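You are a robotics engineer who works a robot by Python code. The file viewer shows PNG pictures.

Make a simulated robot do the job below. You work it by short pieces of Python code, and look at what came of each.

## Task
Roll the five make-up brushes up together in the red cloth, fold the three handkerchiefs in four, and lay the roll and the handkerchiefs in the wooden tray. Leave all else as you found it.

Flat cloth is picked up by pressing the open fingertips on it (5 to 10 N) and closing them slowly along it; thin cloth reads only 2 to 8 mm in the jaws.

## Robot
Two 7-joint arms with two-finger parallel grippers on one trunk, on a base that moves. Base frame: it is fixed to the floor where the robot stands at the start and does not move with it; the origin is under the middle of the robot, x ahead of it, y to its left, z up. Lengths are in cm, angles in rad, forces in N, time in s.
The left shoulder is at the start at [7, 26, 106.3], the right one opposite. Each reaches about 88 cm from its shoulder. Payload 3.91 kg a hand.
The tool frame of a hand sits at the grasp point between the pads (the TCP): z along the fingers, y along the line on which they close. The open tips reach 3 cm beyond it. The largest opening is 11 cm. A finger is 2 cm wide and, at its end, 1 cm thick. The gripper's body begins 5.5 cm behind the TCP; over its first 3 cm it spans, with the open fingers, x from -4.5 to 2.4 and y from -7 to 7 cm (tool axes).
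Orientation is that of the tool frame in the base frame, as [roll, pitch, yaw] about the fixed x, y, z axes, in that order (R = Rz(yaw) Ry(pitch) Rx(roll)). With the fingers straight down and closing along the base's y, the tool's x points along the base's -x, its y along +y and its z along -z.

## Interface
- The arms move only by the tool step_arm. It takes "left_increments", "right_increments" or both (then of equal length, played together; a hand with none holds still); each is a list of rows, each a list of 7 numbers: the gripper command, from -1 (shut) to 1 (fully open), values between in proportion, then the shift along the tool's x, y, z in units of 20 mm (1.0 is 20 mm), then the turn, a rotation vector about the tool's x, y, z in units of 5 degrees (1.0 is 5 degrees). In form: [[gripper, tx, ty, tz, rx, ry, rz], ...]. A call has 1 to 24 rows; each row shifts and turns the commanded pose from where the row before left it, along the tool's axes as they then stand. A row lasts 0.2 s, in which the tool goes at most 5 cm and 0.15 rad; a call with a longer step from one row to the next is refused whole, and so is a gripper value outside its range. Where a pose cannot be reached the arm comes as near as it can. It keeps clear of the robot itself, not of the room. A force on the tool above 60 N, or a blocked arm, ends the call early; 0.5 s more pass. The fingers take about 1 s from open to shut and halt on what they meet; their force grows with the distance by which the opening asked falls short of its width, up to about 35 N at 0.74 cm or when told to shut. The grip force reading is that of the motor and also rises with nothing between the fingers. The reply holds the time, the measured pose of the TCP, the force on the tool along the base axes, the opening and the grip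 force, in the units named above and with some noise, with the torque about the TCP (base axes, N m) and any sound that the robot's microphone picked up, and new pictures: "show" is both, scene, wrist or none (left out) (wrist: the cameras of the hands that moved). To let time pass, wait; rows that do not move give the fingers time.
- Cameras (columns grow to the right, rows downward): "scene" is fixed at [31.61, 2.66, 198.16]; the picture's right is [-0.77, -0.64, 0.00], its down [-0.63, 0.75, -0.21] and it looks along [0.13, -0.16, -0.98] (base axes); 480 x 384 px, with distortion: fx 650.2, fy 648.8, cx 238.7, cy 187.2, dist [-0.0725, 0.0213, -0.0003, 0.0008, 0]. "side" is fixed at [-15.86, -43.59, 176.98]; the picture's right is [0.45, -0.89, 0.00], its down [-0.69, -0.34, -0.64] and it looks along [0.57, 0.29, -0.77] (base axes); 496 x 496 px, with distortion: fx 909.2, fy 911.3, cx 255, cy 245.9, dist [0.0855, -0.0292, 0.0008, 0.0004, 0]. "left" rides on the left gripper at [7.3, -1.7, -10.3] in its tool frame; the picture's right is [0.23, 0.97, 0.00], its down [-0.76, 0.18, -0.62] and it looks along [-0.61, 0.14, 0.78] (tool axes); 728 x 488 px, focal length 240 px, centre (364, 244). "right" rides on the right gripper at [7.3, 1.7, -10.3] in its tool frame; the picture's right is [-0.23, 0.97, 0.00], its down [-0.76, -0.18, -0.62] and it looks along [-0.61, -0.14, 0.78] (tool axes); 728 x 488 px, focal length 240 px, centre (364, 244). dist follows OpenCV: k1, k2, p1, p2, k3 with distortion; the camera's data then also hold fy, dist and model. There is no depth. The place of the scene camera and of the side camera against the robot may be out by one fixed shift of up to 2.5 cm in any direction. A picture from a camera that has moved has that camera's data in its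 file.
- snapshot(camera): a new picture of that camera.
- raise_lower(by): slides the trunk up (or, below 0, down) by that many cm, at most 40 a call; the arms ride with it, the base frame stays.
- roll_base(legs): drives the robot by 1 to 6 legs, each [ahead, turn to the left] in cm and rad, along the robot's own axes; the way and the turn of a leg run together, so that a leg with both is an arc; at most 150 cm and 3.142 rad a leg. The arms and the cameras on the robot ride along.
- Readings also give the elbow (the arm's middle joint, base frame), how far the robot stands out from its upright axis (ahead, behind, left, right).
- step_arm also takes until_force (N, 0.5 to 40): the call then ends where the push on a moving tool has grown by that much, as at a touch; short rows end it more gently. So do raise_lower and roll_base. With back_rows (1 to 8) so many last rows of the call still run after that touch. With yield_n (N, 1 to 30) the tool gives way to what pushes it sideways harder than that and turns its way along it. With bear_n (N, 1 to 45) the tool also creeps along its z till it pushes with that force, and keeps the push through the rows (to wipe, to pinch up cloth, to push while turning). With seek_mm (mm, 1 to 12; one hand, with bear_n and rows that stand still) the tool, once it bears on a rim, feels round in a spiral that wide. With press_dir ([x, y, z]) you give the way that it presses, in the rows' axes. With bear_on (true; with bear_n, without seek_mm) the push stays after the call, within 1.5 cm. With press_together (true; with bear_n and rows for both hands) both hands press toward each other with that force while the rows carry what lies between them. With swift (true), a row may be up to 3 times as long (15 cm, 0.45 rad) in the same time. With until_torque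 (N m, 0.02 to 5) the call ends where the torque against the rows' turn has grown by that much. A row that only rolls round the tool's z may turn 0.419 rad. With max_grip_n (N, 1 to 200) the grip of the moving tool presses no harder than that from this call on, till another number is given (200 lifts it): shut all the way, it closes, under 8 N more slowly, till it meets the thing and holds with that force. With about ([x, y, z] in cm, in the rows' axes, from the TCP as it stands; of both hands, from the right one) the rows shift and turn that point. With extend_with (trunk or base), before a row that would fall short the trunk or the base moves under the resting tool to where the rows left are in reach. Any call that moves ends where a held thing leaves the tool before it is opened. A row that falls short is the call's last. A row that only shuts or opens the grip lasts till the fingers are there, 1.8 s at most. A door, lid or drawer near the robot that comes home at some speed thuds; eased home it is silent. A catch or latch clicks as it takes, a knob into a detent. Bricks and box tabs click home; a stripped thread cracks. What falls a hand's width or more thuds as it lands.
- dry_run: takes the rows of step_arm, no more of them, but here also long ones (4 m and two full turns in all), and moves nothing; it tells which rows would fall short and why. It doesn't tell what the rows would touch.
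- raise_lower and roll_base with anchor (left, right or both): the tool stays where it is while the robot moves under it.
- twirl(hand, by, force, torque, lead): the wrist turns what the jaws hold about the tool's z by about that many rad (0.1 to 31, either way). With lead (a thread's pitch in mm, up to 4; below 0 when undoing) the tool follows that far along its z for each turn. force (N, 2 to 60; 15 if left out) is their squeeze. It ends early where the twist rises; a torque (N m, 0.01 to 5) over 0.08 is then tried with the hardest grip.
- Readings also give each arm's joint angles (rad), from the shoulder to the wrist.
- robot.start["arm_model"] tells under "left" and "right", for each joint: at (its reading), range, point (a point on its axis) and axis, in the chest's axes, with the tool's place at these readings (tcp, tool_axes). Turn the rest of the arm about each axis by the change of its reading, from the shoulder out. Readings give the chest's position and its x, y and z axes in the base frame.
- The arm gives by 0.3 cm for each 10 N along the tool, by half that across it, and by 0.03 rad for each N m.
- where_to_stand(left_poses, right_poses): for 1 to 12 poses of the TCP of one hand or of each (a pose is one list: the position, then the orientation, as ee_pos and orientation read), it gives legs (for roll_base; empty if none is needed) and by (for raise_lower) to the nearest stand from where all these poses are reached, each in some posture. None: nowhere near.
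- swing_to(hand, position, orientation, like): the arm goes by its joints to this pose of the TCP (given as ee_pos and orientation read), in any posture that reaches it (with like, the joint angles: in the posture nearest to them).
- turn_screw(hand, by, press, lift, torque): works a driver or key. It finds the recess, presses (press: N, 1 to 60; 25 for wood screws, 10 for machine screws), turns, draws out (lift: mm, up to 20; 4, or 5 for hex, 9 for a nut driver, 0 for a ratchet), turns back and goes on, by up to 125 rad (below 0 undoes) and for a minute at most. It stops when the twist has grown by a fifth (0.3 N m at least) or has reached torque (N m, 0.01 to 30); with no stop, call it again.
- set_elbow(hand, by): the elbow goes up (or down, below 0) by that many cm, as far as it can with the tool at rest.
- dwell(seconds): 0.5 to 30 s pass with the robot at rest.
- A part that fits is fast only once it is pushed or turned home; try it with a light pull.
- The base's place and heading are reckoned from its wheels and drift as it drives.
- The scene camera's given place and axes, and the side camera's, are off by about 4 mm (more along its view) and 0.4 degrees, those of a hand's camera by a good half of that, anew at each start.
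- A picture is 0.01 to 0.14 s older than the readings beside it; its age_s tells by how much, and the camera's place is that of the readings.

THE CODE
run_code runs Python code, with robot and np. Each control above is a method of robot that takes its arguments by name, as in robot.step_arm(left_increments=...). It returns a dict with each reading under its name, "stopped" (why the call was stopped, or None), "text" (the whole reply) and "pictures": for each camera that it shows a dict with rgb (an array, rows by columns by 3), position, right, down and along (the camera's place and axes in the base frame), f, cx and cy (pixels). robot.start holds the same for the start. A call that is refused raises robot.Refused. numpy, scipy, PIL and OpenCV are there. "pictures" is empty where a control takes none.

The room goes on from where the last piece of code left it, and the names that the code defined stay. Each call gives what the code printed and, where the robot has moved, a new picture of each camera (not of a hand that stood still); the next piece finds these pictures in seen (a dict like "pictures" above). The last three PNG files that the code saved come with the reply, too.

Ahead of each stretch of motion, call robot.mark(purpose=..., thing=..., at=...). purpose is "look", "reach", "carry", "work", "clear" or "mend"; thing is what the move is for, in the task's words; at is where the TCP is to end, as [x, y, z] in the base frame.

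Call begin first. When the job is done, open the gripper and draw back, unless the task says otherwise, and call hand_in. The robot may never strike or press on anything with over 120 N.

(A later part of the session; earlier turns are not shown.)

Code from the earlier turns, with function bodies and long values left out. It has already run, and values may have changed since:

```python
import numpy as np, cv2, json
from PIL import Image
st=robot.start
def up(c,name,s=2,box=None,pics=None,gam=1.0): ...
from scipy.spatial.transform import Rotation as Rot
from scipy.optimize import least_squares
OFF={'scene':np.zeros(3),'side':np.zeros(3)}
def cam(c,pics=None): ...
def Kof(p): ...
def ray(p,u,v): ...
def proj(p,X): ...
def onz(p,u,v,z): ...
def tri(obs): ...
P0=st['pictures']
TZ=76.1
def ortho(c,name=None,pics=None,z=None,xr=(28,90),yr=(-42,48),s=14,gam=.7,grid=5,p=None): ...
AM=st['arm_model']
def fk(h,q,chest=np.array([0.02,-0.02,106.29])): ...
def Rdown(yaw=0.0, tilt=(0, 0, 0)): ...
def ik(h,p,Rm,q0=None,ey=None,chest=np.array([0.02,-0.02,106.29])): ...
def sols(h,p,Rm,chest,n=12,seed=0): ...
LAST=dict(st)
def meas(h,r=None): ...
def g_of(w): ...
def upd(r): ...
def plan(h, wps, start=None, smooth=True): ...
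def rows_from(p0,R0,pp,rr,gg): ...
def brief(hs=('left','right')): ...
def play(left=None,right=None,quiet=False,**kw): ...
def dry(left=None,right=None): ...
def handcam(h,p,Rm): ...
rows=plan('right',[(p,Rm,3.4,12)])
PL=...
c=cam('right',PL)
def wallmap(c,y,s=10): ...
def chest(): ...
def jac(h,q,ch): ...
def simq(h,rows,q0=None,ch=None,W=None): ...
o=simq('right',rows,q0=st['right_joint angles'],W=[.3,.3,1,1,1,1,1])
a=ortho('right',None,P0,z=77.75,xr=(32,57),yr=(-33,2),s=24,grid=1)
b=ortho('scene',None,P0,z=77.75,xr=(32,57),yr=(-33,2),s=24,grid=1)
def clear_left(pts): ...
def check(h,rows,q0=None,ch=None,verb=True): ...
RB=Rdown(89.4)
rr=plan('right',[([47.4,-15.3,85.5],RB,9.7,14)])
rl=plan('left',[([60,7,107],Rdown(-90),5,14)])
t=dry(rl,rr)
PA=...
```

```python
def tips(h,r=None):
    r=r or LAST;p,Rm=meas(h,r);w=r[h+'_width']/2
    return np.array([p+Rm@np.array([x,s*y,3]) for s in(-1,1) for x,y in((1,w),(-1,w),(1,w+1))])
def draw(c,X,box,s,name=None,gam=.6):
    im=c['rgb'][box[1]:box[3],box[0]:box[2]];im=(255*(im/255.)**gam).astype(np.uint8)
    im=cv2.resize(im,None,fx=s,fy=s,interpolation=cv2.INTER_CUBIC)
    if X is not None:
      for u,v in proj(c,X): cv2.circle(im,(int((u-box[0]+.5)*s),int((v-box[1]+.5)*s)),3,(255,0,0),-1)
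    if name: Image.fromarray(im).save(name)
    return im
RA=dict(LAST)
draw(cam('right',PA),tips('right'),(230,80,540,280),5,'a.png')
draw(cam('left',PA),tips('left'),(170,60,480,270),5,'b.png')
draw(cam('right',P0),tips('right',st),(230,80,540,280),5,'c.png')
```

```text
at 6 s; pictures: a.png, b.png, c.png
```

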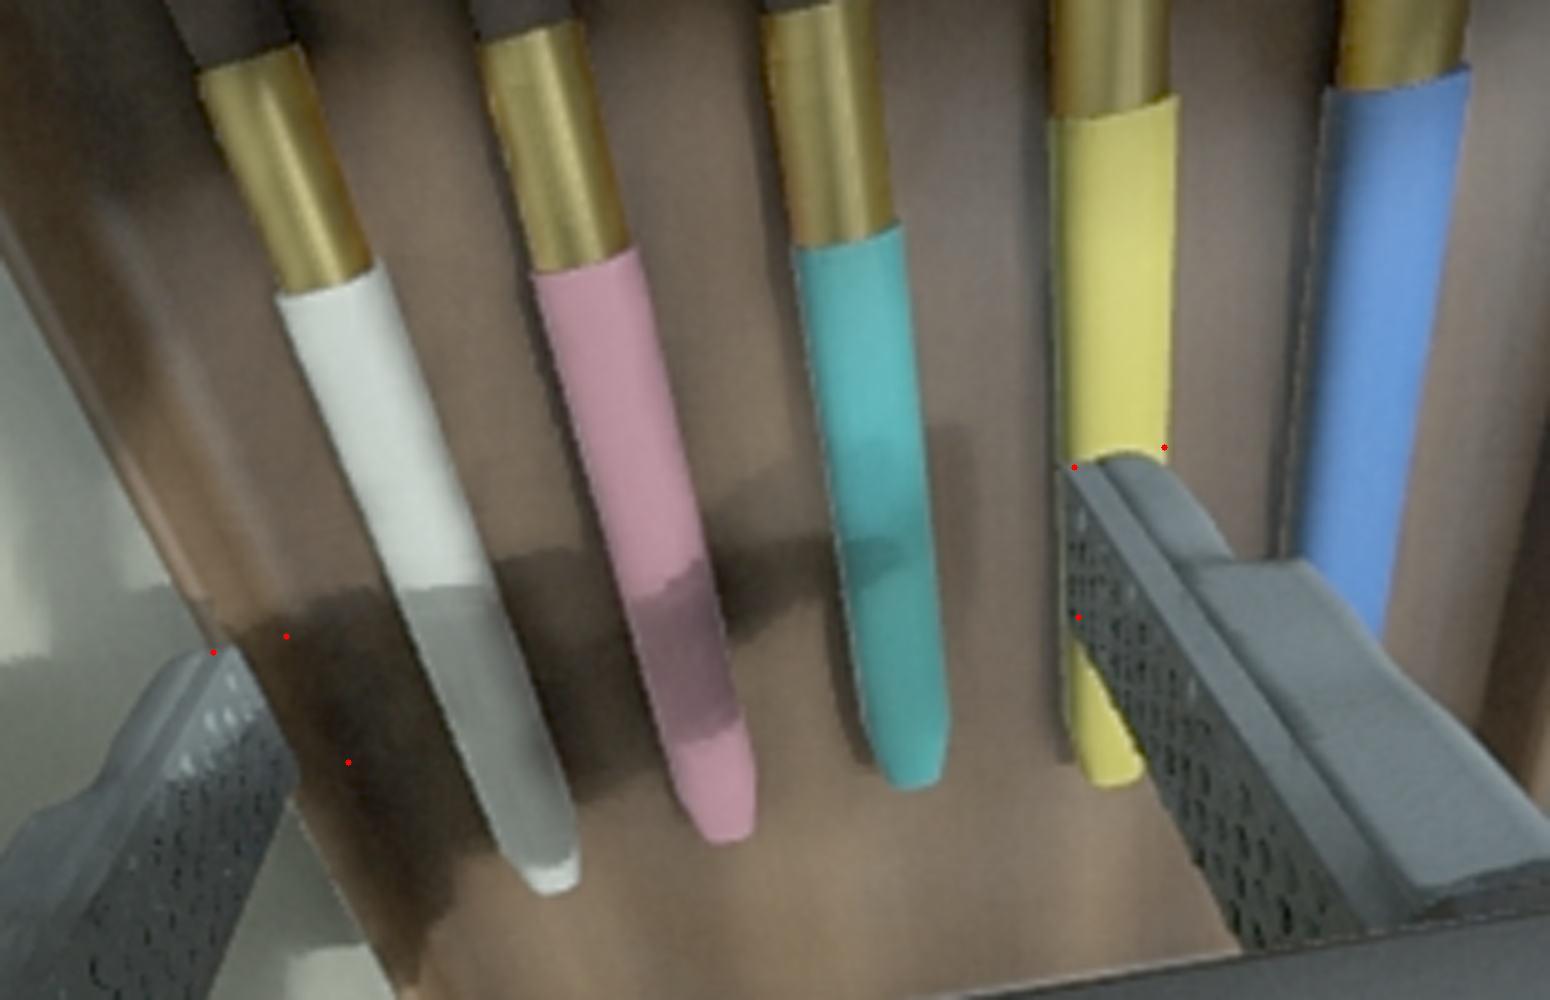

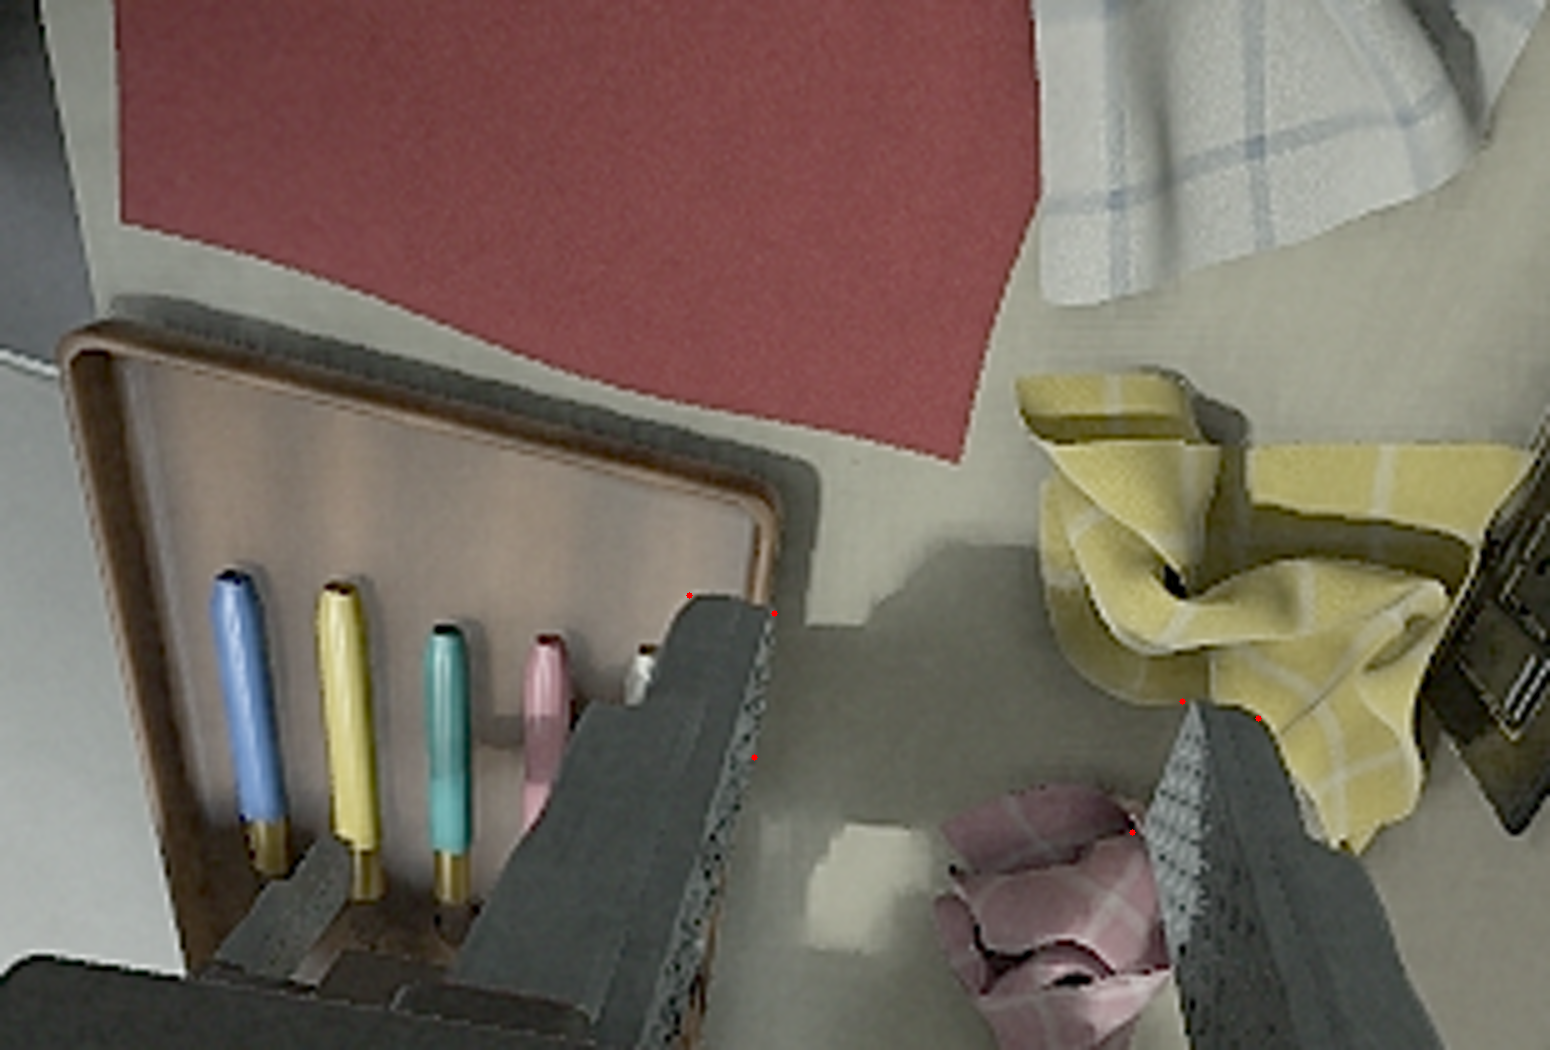

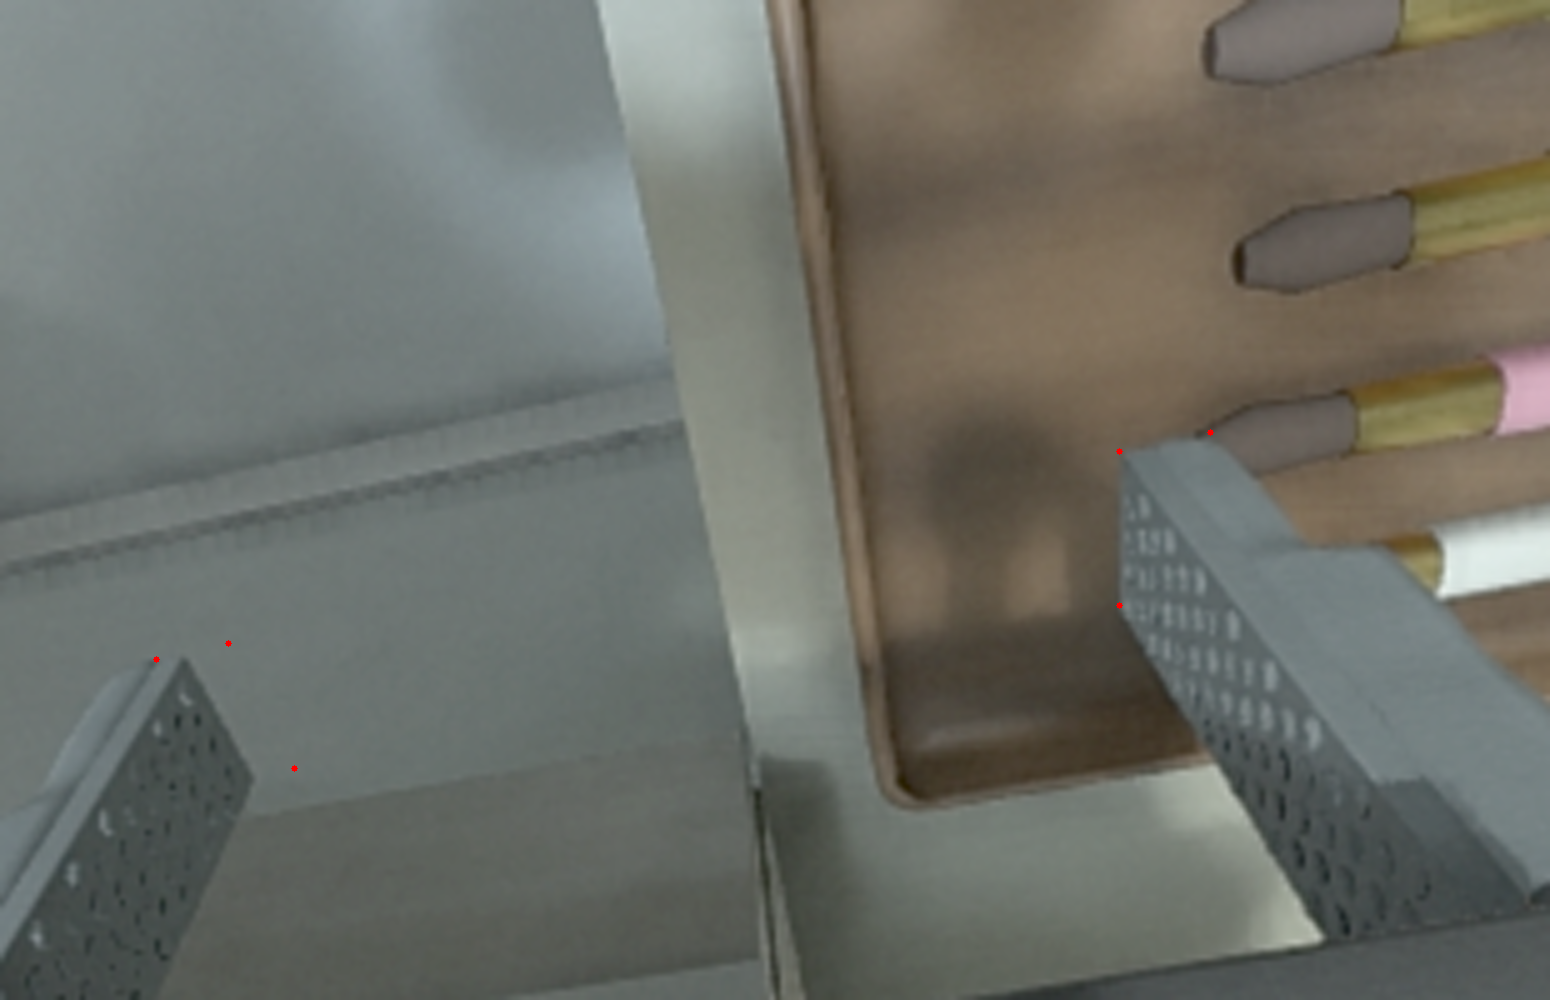

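```python
def px(u,v,s,bx=0,by=0): return (bx+(u+.5)/s-.5,by+(v+.5)/s-.5)
OBS=[]  # (cam name, raw picture dict, point key or fixed xyz, uv, sigma)
def ob(c,pics,key,uv,sg=.6): OBS.append((c,pics[c],key,np.array(uv),sg))
for k,uv in dict(wf=(329.5,277.5),pf=(585,259),tf=(848.5,235),yf=(1115.5,106),bf=(1400,76.5),wt=(555,878),pt=(727,830),tt=(913,776)).items(): ob('right',PA,k,px(*uv,5,230,80))
for k,uv in dict(wf=(562.5,579),pf=(601.5,477),tf=(640,356.5),yf=(644.5,220),rfr=(1018,667),wt=(921,510),pt=(960,404),tt=(1008,273),yt=(1124,96)).items(): ob('right',P0,k,px(*uv,3,330,0))
for k,uv in dict(wf=(193.5,46),wt=(663,190),rfr=(931,593)).items(): ob('left',P0,k,px(*uv,4,100,0))
for k,uv in dict(bf=(262,820),yf=(358,848.5),tf=(452,851.5),bt=(231,577),yt=(339,589),tt=(444,630),pt=(550,640),rfr=(960,464),rnr=(121,221)).items(): ob('left',PA,k,px(*uv,5,170,60))
for k,uv in dict(rfr=(410,377),wt=(319,296),pt=(316,233),tt=(312,157),yt=(337,73)).items(): ob('right',PL,k,px(*uv,2),1.)
for k,uv in dict(wf=(808,766),pf=(769,807),tf=(731,857),yf=(714,914),bf=(672,964),rfr=(561,537),rnr=(308,859),wt=(619,691),pt=(596,741),tt=(573,794),yt=(526,837),bt=(500,893)).items(): ob('side',P0,k,px(*uv,2.5),.8)
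for k,uv in dict(wf=(692,485),pf=(730,528),tf=(770,570),yf=(819,599),bf=(861,643),rnr=(668,917),wt=(570,620),pt=(619,651),tt=(668,682),yt=(705,730),bt=(754,762)).items(): ob('scene',P0,k,px(*uv,3),.8)
TIP=[]
def tipob(h,pics,r,uvs): 
    for (s,x),uv in zip(((-1,1),(-1,-1),(1,1),(1,-1)),uvs): TIP.append((h,pics[h],meas(h,r),r[h+'_width'],s,x,np.array(uv)))
tipob('right',P0,st,[px(*a,5,230,80) for a in((184,657),(253,778),(1120,452),(1120,607))])
tipob('right',PA,RA,[px(*a,5,230,80) for a in((233,647),(298,775),(1061,467),(1066,618))])
tipob('left',PA,RA,[px(*a,5,170,60) for a in((772,612),(752,757),(1193,701),(1140,831))])
tipob('left',P0,st,[px(*a,4,100,0) for a in((687,680),(689,800),(1413,842),(1360,925))])
def corr(p,v,sh=None):
    q=dict(p);M=np.array([p['right'],p['down'],p['along']],float).T
    q['position']=np.array(p['position'])+M@v[:3]+(0 if sh is None else sh)
    M2=M@Rot.from_rotvec(np.radians(v[3:6])).as_matrix();q['right'],q['down'],q['along']=M2.T
    return q
CN=['left','right','scene','side']
def BA():
    global CAL,SH,PTS
    keys=sorted({o[2] for o in OBS})
    X0=np.array([tri([(cam0(o[0],o[1]),*o[3]) for o in OBS if o[2]==k])[0] for k in keys])
    def f(x):
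        C=dict(zip(CN,x[:24].reshape(4,6)));sh=x[24:27];dw,dz=x[27:29];X=dict(zip(keys,x[29:].reshape(-1,3)));r=[]
        for c,p,k,uv,sg in OBS: r.append((proj(corr(p,C[c],sh if c in('scene','side') else None),X[k])[0]-uv)/sg)
        for h,p,(tp,Rm),w,s,xx,uv in TIP: r.append((proj(corr(p,C[h]),tp+Rm@[xx,s*(w/2+dw),3+dz])[0]-uv)/.7)
        for c in CN: r.append(C[c]/(.25 if c in('left','right') else .4))
        r.append(sh/2);r.append([dw/.1,dz/.1]);return np.concatenate(r)
    s=least_squares(f,np.r_[np.zeros(29),X0.ravel()],loss='soft_l1')
    CAL=dict(zip(CN,s.x[:24].reshape(4,6)));SH=s.x[24:27];PTS=dict(zip(keys,s.x[29:].reshape(-1,3)))
    print('rms',np.sqrt((s.fun**2).mean()),CAL,SH,s.x[27:29]);print(PTS)
def cam0(c,p):
    p=dict(p);p['position']=np.array(p['position'])+OFF.get(c,0);return p
BA()
def cam(c,pics=None): return corr((pics or seen)[c],CAL[c],SH if c in('scene','side') else None)
```

```text
rms 0.8330323017616437 {'left': array([-0.08,  0.04,  0.02, -0.19,  0.22,  0.05]), 'right': array([ 0.48, -0.15,  0.5 , -0.31, -0.41,  0.09]), 'scene': array([-0.08,  0.05,  0.13, -0.09, -0.16, -0.14]), 'side': array([ 0.02, -0.  , -0.18, -0.15, -0.16,  0.24])} [-1.18  0.24 -0.03] [ 0.05 -0.18]
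{'bf': array([ 37.  , -17.85,  77.57]), 'bt': array([37.  , -7.81, 77.22]), 'pf': array([ 47.62, -18.3 ,  77.73]), 'pt': array([47.92, -7.7 , 77.32]), 'rfr': array([61.07,  1.35, 75.79]), 'rnr': array([34.93,  2.71, 76.21]), 'tf': array([ 44.09, -17.75,  77.6 ]), 'tt': array([44.26, -8.14, 77.38]), 'wf': array([ 51.21, -18.91,  77.59]), 'wt': array([51.48, -7.35, 77.36]), 'yf': array([ 40.54, -18.43,  77.66]), 'yt': array([40.63, -7.34, 77.41])}
at 6 s; pictures: none, as the robot has not moved
```

```python
RB=Rdown(89.0)
rr=plan('right',[([47.7,-15.4,82.5],RB,9.4,3),([47.7,-15.4,80.0],RB,9.4,4)])
r=play(right=rr,until_force=4,show='wrist')
print(r['text'][:600])
draw(cam('right',r['pictures']),None,(150,0,600,300),3,'a.png')
```

```text
right pos [ 47.69 -15.45  79.94] F [-0.1  0.2 -0.5] w 9.44 gf 0.1 elb [ 41.7 -34.5 119.3] q [ 1.98  0.29 -2.21  1.97 -0.96  0.17  1.62]
clock: 8.8
left_ee_pos: [59.97, 7.03, 107.02]
left_orientation: [-3.142, 0.0, 1.573]
left_force: [0.0, 0.0, -0.2]
left_wrist_torque: [0.0, 0.0, 0.0]
left_width: 5.05
left_finger_force: 0.0
left_joint angles: [2.395, -0.155, -2.519, 1.126, -0.894, 1.169, 1.29]
left_elbow: [34.0, 18.4, 131.9]
right_ee_pos: [47.69, -15.45, 79.94]
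right_orientation: [-3.14, -0.002, -1.581]
right_force: [-0.1, 0.2, -0.5]
right_wrist_torque: [-0.02, -0.01, 0.0]
right_width: 9.44
right_finger_force: 0.1
right_joint angles: [1.977, 0.291, -2.213, 1.972, -0.956, 0.169, 1.616]
right_elbow: [41.7, -34.5, 119.3]
right joi
at 9 s; pictures: scene, right, side, a.png
```

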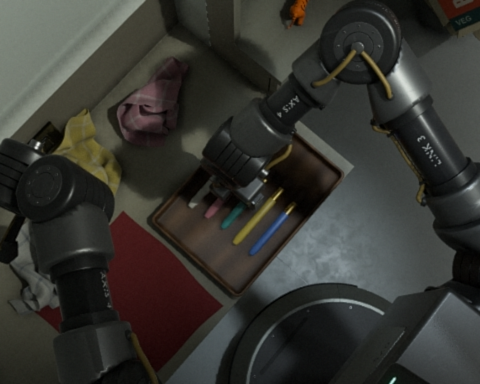

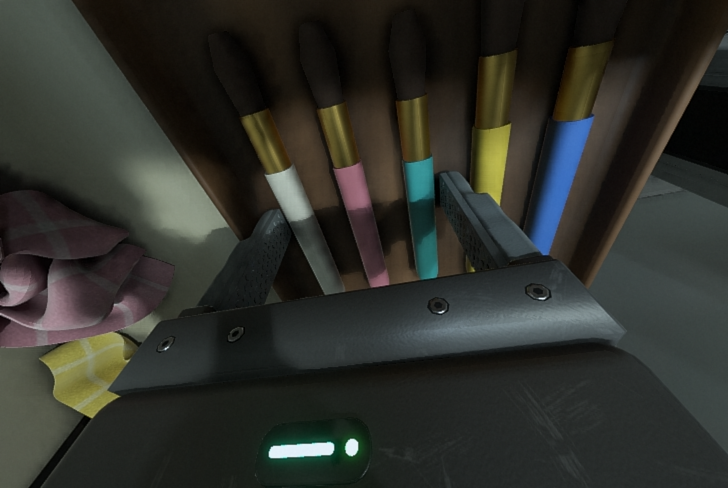

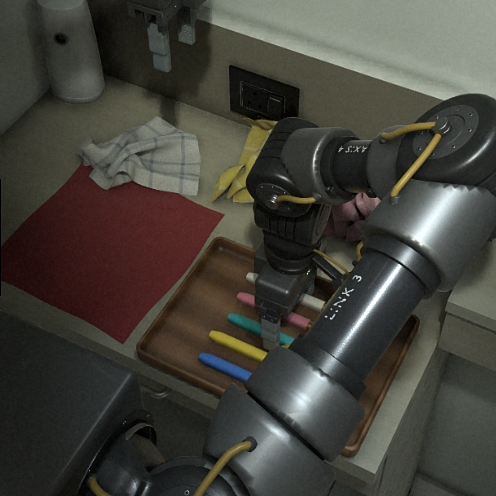

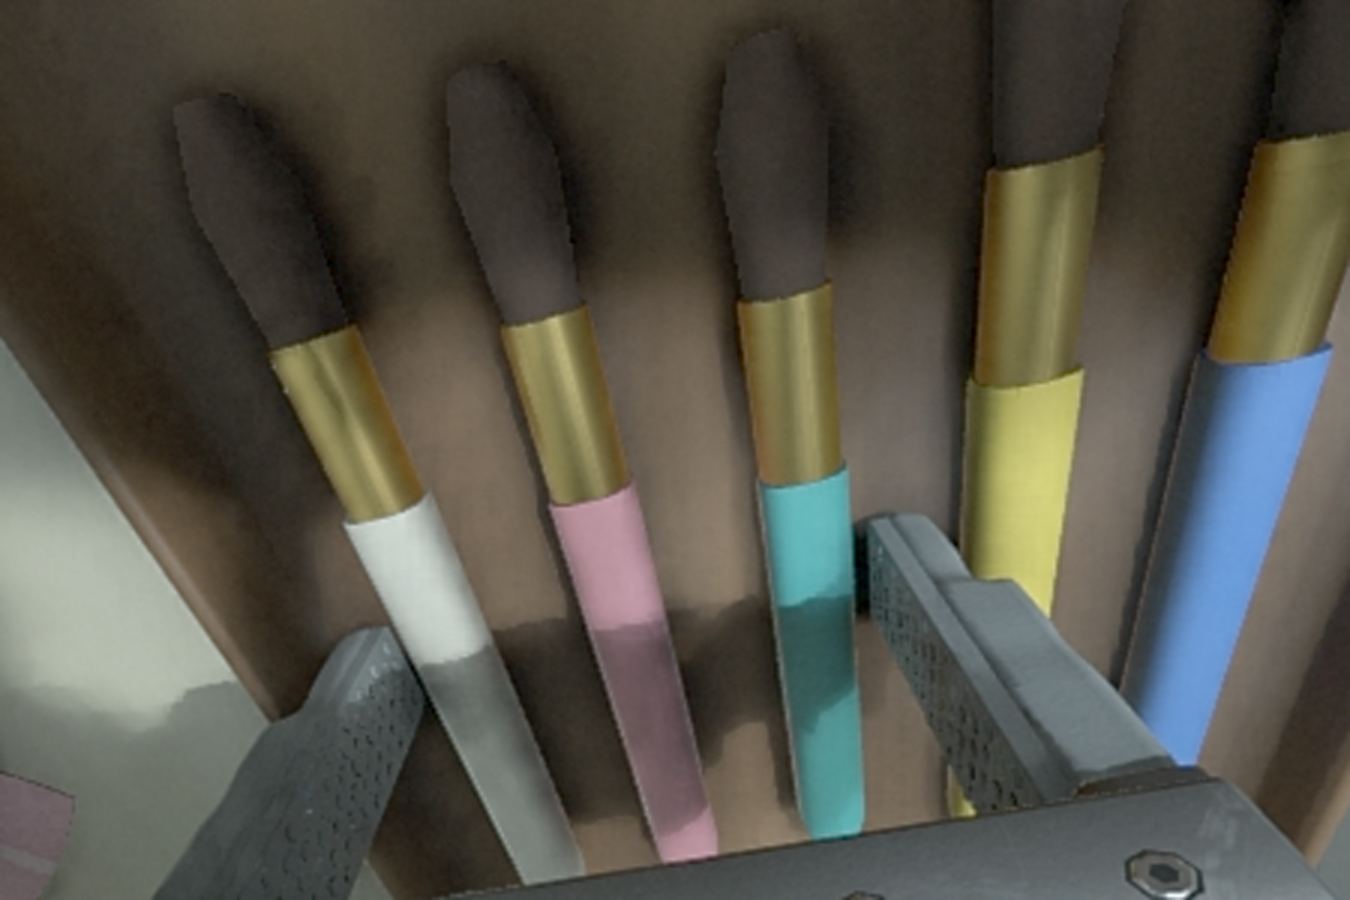

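```python
rr=plan('right',[(None,None,5.2,4),(None,None,3.8,4),(None,None,3.8,2)])
r=play(right=rr,max_grip_n=12)
if 4.2<LAST['right_width']<5.3:
    robot.mark(purpose='carry',thing='make-up brushes (white, pink, teal)',at=[46,14.2,79.5])
    rr=plan('right',[([47.7,-15.4,82.0],RB,None,4)])
    r=play(right=rr,show='wrist')
    draw(cam('right',r['pictures']),None,(150,0,600,300),3,'a.png')
```

```text
right pos [ 47.7  -15.41  79.94] F [ 0.4  0.  -0.8] w 4.42 gf 9.9 elb [ 41.7 -34.6 119.2] q [ 1.98  0.29 -2.21  1.97 -0.96  0.17  1.61]
right pos [ 47.64 -15.42  81.99] F [ 0.2  0.  -1.1] w 4.42 gf 10.7 elb [ 40.9 -34.7 120.9] q [ 2.03  0.3  -2.2   1.99 -0.96  0.22  1.63]
at 20 s; pictures: scene, right, side, a.png
```

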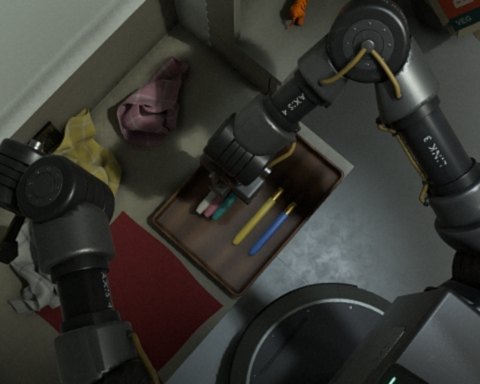

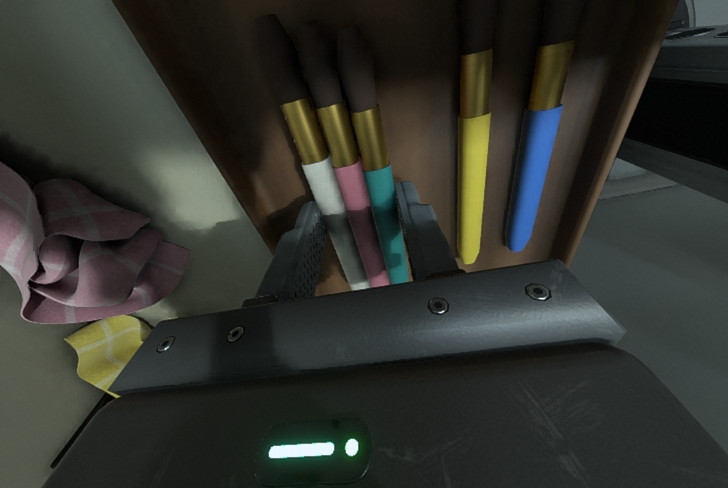

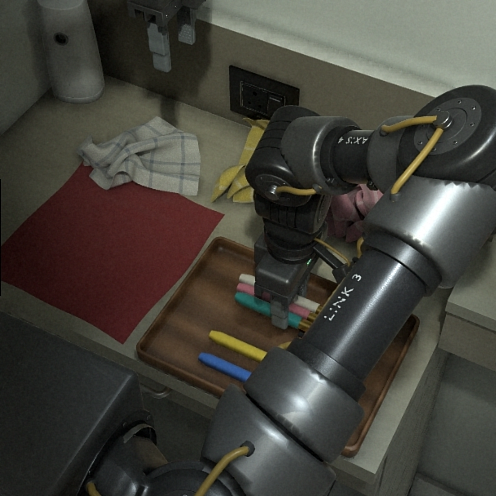

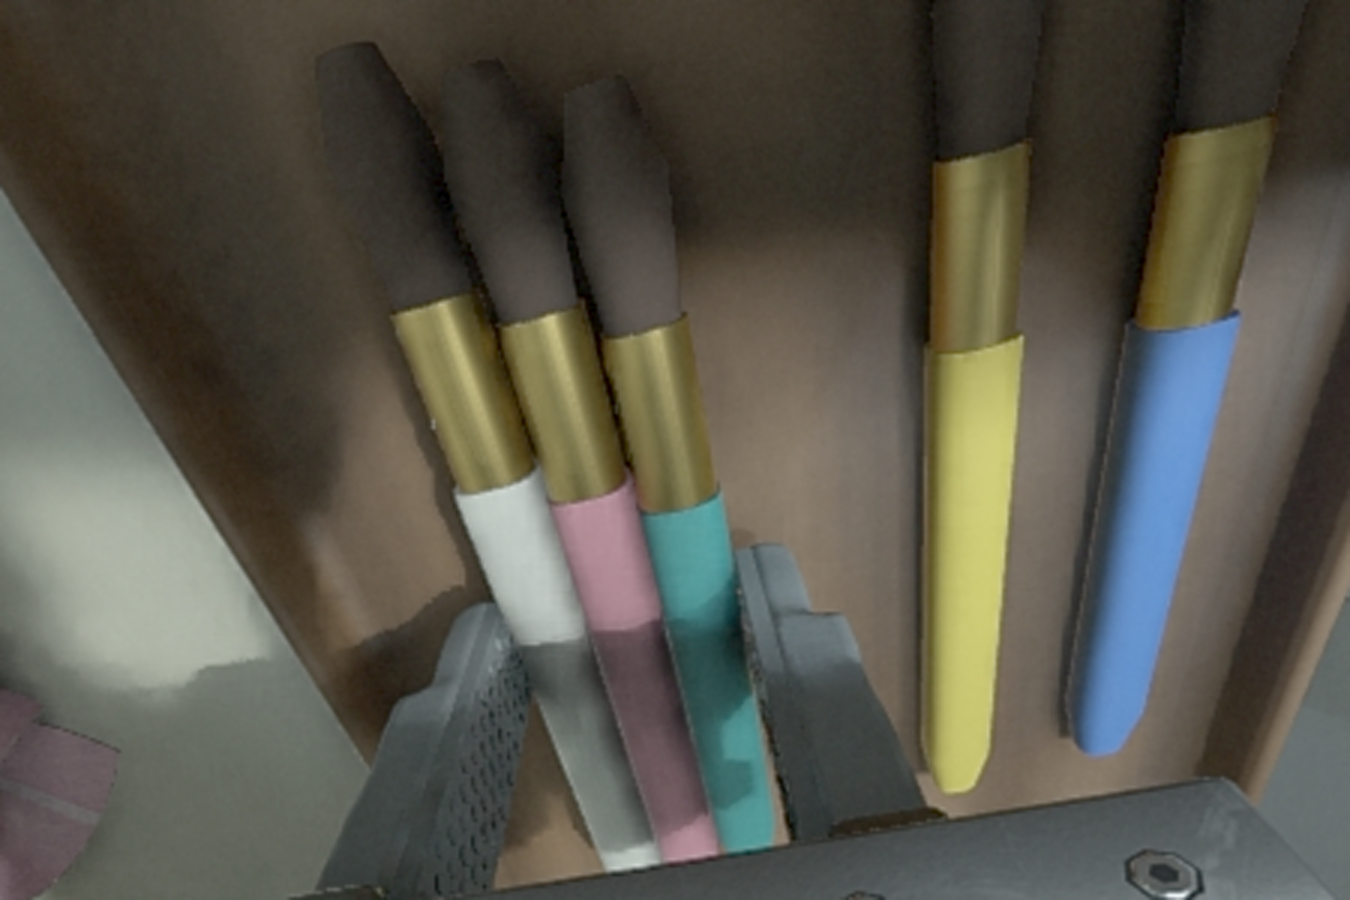

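```python
RC=Rdown(90.5)
rr=plan('right',[([47.5,-11,83.8],RB,None,3),([46.8,8,83.8],RC,None,7),([46.6,14.3,81.0],RC,None,5)])
check('right',rr)
if 'every row' in dry(right=rr+plan('right',[([46.6,14.3,79],RC,None,2)],start=(np.array([46.6,14.3,81.0]),RC))):
    r=play(right=rr)
    r=play(right=plan('right',[([46.6,14.3,79.1],RC,None,8)],smooth=False),until_force=2.5,show='wrist')
    ortho('right','a.png',r['pictures'],xr=(30,66),yr=(-3,33),s=26,grid=2)
```

```text
right: end elbow [ 40.78  -9.09 110.05] q [ 1.7  -0.38 -1.72  1.16 -1.44  0.18  1.53] err 0.55
dry: every row is in reach
right pos [46.7  14.27 81.08] F [ 0.  -0.2 -0.7] w 4.39 gf 10.4 elb [ 39.9  -8.3 113.2] q [ 1.81 -0.41 -1.9   1.2  -1.25  0.35  1.62]
STOPPED: stopped in row 8 (right hand): the force on the tool changed by as much as was asked; the commanded pose now lies on the row's line, as far along as the tool got
right pos [46.6  14.29 79.6 ] F [-0.1  0.1  1.1] w 4.39 gf 10.2 elb [ 40.2  -8.3 111.3] q [ 1.75 -0.41 -1.87  1.18 -1.29  0.29  1.59]
at 30 s; pictures: scene, right, side, a.png
```

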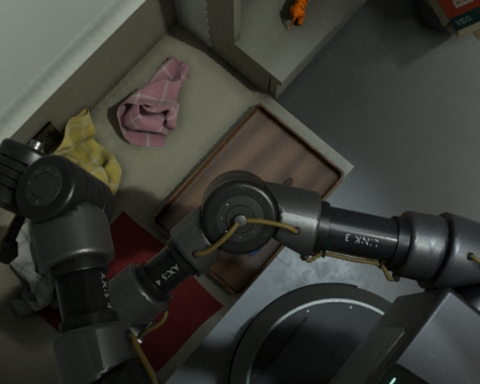

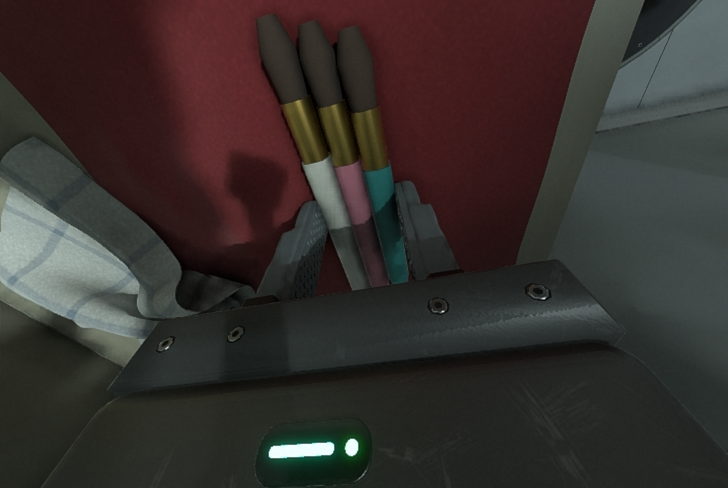

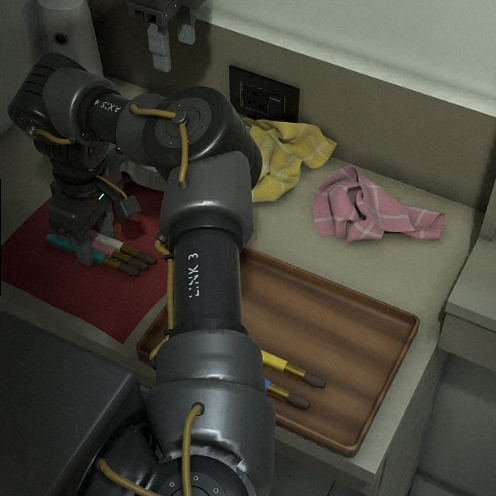

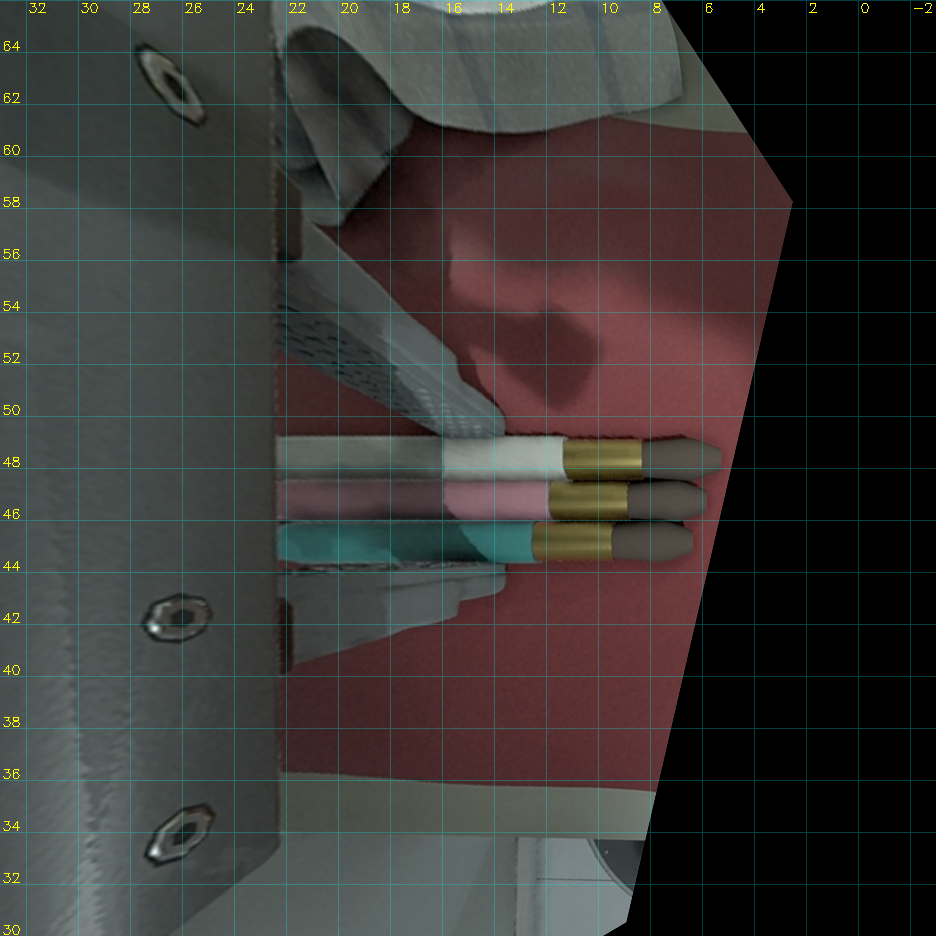

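```python
robot.mark(purpose='clear',thing='make-up brushes (white, pink, teal)',at=[46.4,13,84])
rr=plan('right',[(None,None,5.4,4),([46.6,14.3,81.5],None,5.6,3),([46.3,12,84.2],None,6.1,3)])
r=play(right=rr,show='wrist')
ortho('right','a.png',r['pictures'],z=77.1,xr=(30,66),yr=(-3,33),s=26,grid=2)
robot.mark(purpose='reach',thing='make-up brushes (yellow, blue)',at=[38.8,-15.4,80.1])
rr=plan('right',[([41,-9,84.2],RB,6.1,7),([38.8,-15.4,82.6],RB,6.1,4)])
r=play(right=rr,show='wrist')
ortho('right','b.png',r['pictures'],z=77.55,xr=(30,48),yr=(-27,-3),s=40,grid=1)
```

```text
right pos [46.34 11.98 84.18] F [ 0.2  0.1 -0.5] w 6.11 gf 0.1 elb [ 40.5 -11.  115.9] q [ 1.87 -0.33 -1.85  1.33 -1.26  0.36  1.67]
right pos [ 38.77 -15.31  82.66] F [ 0.2  0.1 -0.2] w 6.11 gf 0.1 elb [ 41.6 -37.3 117. ] q [ 1.9   0.38 -1.9   2.32 -1.22  0.1   1.92]
at 37 s; pictures: scene, right, side, a.png, b.png
```

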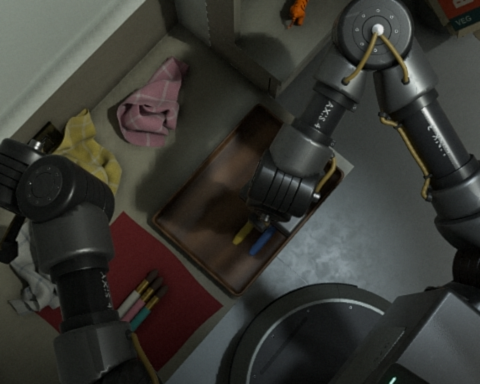

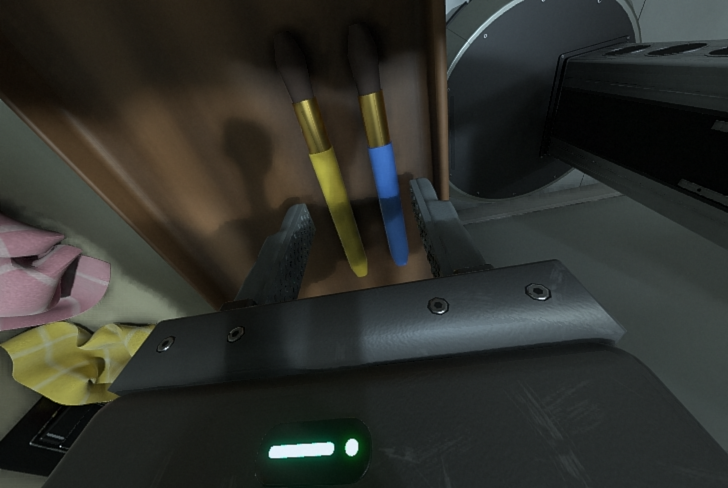

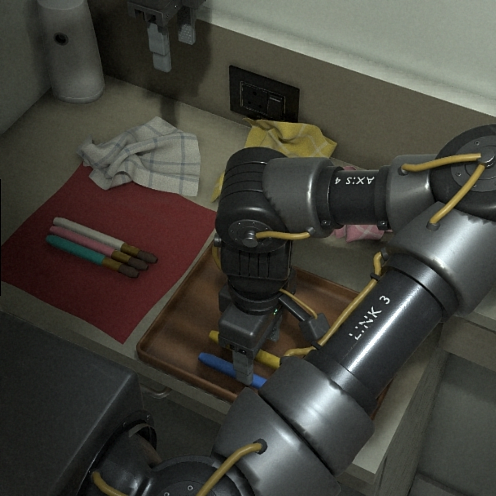

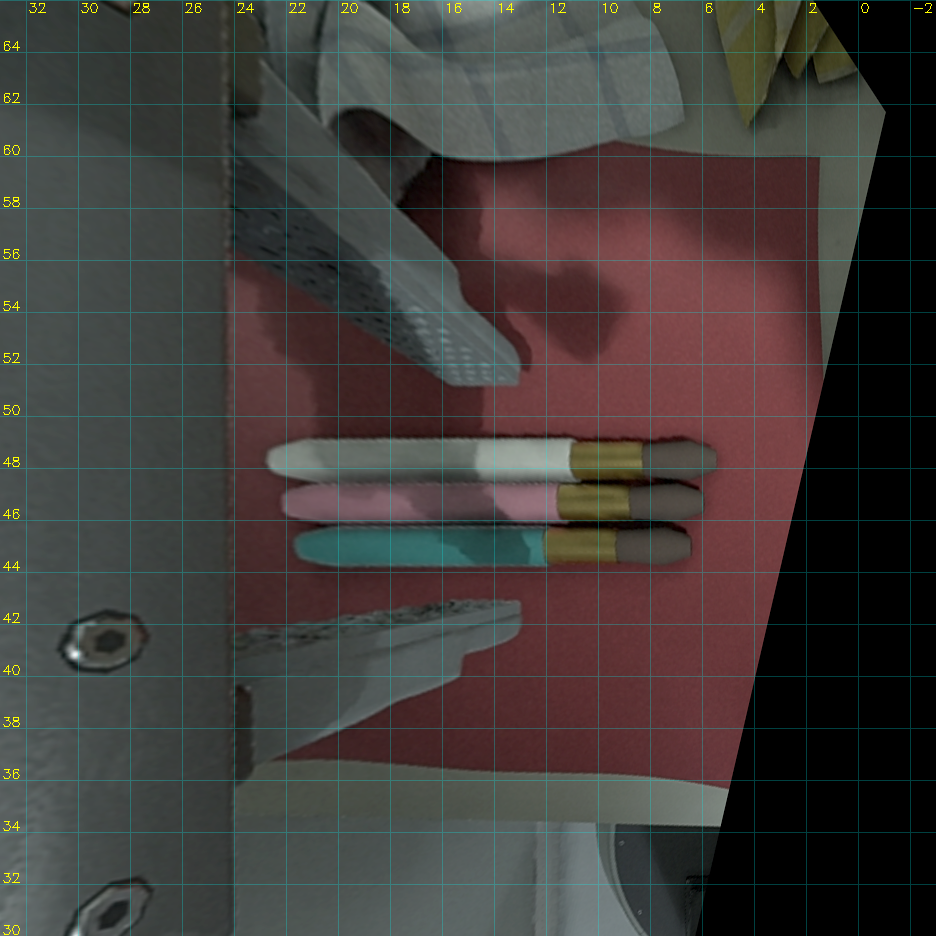

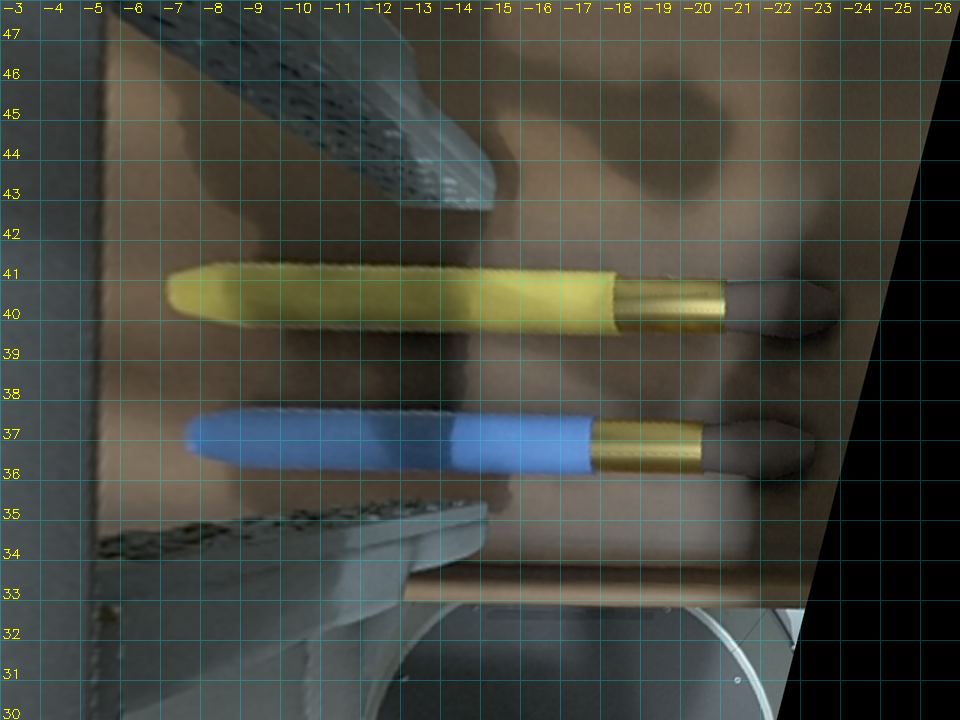

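```python
r=play(right=plan('right',[([38.75,-15.4,80.05],RB,6.1,4)]),until_force=4)
r=play(right=plan('right',[(None,None,3.6,3),(None,None,2.3,3),(None,None,2.3,1)]),max_grip_n=12)
if 2.7<LAST['right_width']<3.4:
    robot.mark(purpose='carry',thing='make-up brushes (yellow, blue)',at=[46.68,14.3,81])
    RC=Rdown(90.2)
    rr=plan('right',[([38.8,-15.2,82.2],RB,None,3),([40,-10,84],RB,None,3),([45.5,8,84.2],RC,None,7),([46.62,14.3,82.3],RC,None,5)])
    r=play(right=rr,show='wrist')
    ortho('right','a.png',r['pictures'],z=77.1,xr=(38,56),yr=(2,26),s=40,grid=1)
```

```text
right pos [ 38.77 -15.46  80.07] F [ 0.2  0.1 -0.4] w 6.11 gf 0.0 elb [ 42.2 -37.1 115.1] q [ 1.85  0.37 -1.94  2.3  -1.2   0.02  1.9 ]
right pos [ 38.77 -15.45  80.09] F [ 0.2 -0.2 -0.2] w 2.9 gf 9.4 elb [ 42.2 -37.2 115.1] q [ 1.85  0.37 -1.94  2.3  -1.2   0.02  1.9 ]
right pos [46.68 14.25 82.27] F [ 0.1 -0.2 -1.2] w 2.94 gf 11.9 elb [ 39.7  -8.3 114. ] q [ 1.83 -0.41 -1.89  1.2  -1.26  0.38  1.63]
at 51 s; pictures: scene, right, side, a.png
```

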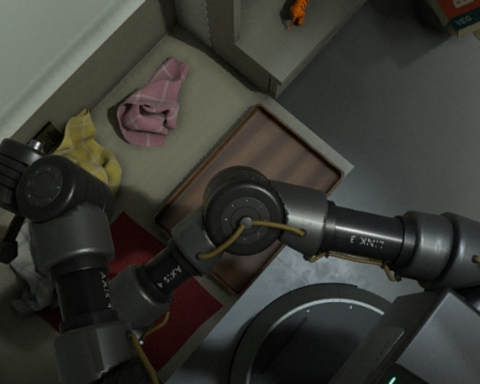

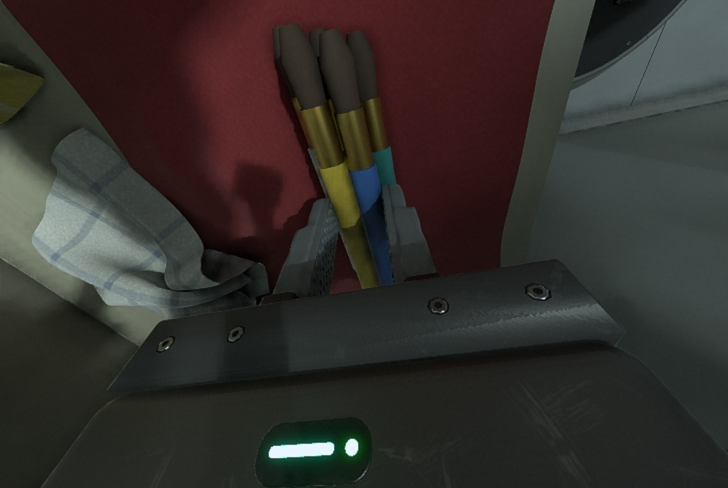

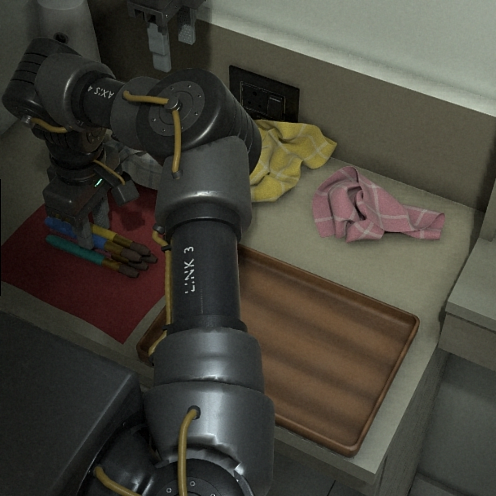

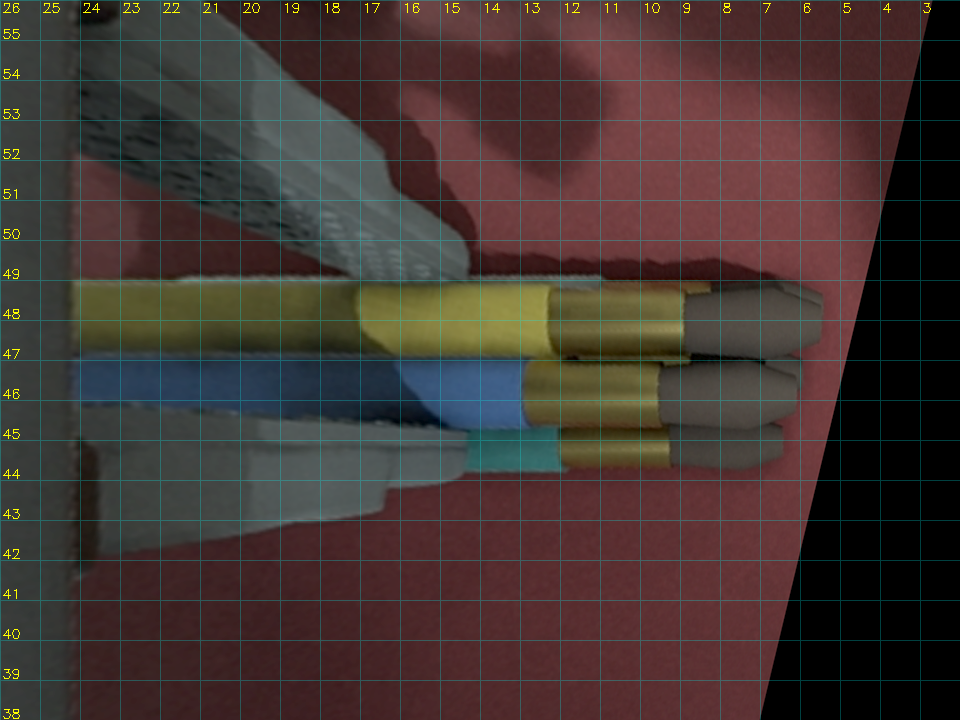

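```python
r=play(right=plan('right',[([46.68,14.3,81.08],RC,None,5)]),until_force=2.5)
robot.mark(purpose='clear',thing='make-up brushes (yellow, blue)',at=[45,11,85])
rr=plan('right',[(None,None,3.7,4),([46.68,14.3,82.6],None,3.9,3),([45,11,85],None,4.5,3)])
r=play(right=rr,show='wrist');PB=r['pictures']
ortho('right','a.png',r['pictures'],z=76.3,xr=(30,66),yr=(-3,33),s=26,grid=2)
```

```text
right pos [46.67 14.35 81.07] F [-0.1  0.2  0.2] w 2.94 gf 11.6 elb [ 39.9  -8.2 112.7] q [ 1.79 -0.41 -1.87  1.18 -1.28  0.33  1.61]
right pos [44.94 11.02 85.03] F [ 0.  -0.2 -0.3] w 4.36 gf 0.1 elb [ 40.5 -12.  117.3] q [ 1.91 -0.3  -1.85  1.44 -1.24  0.37  1.75]
at 60 s; pictures: scene, right, side, a.png
```

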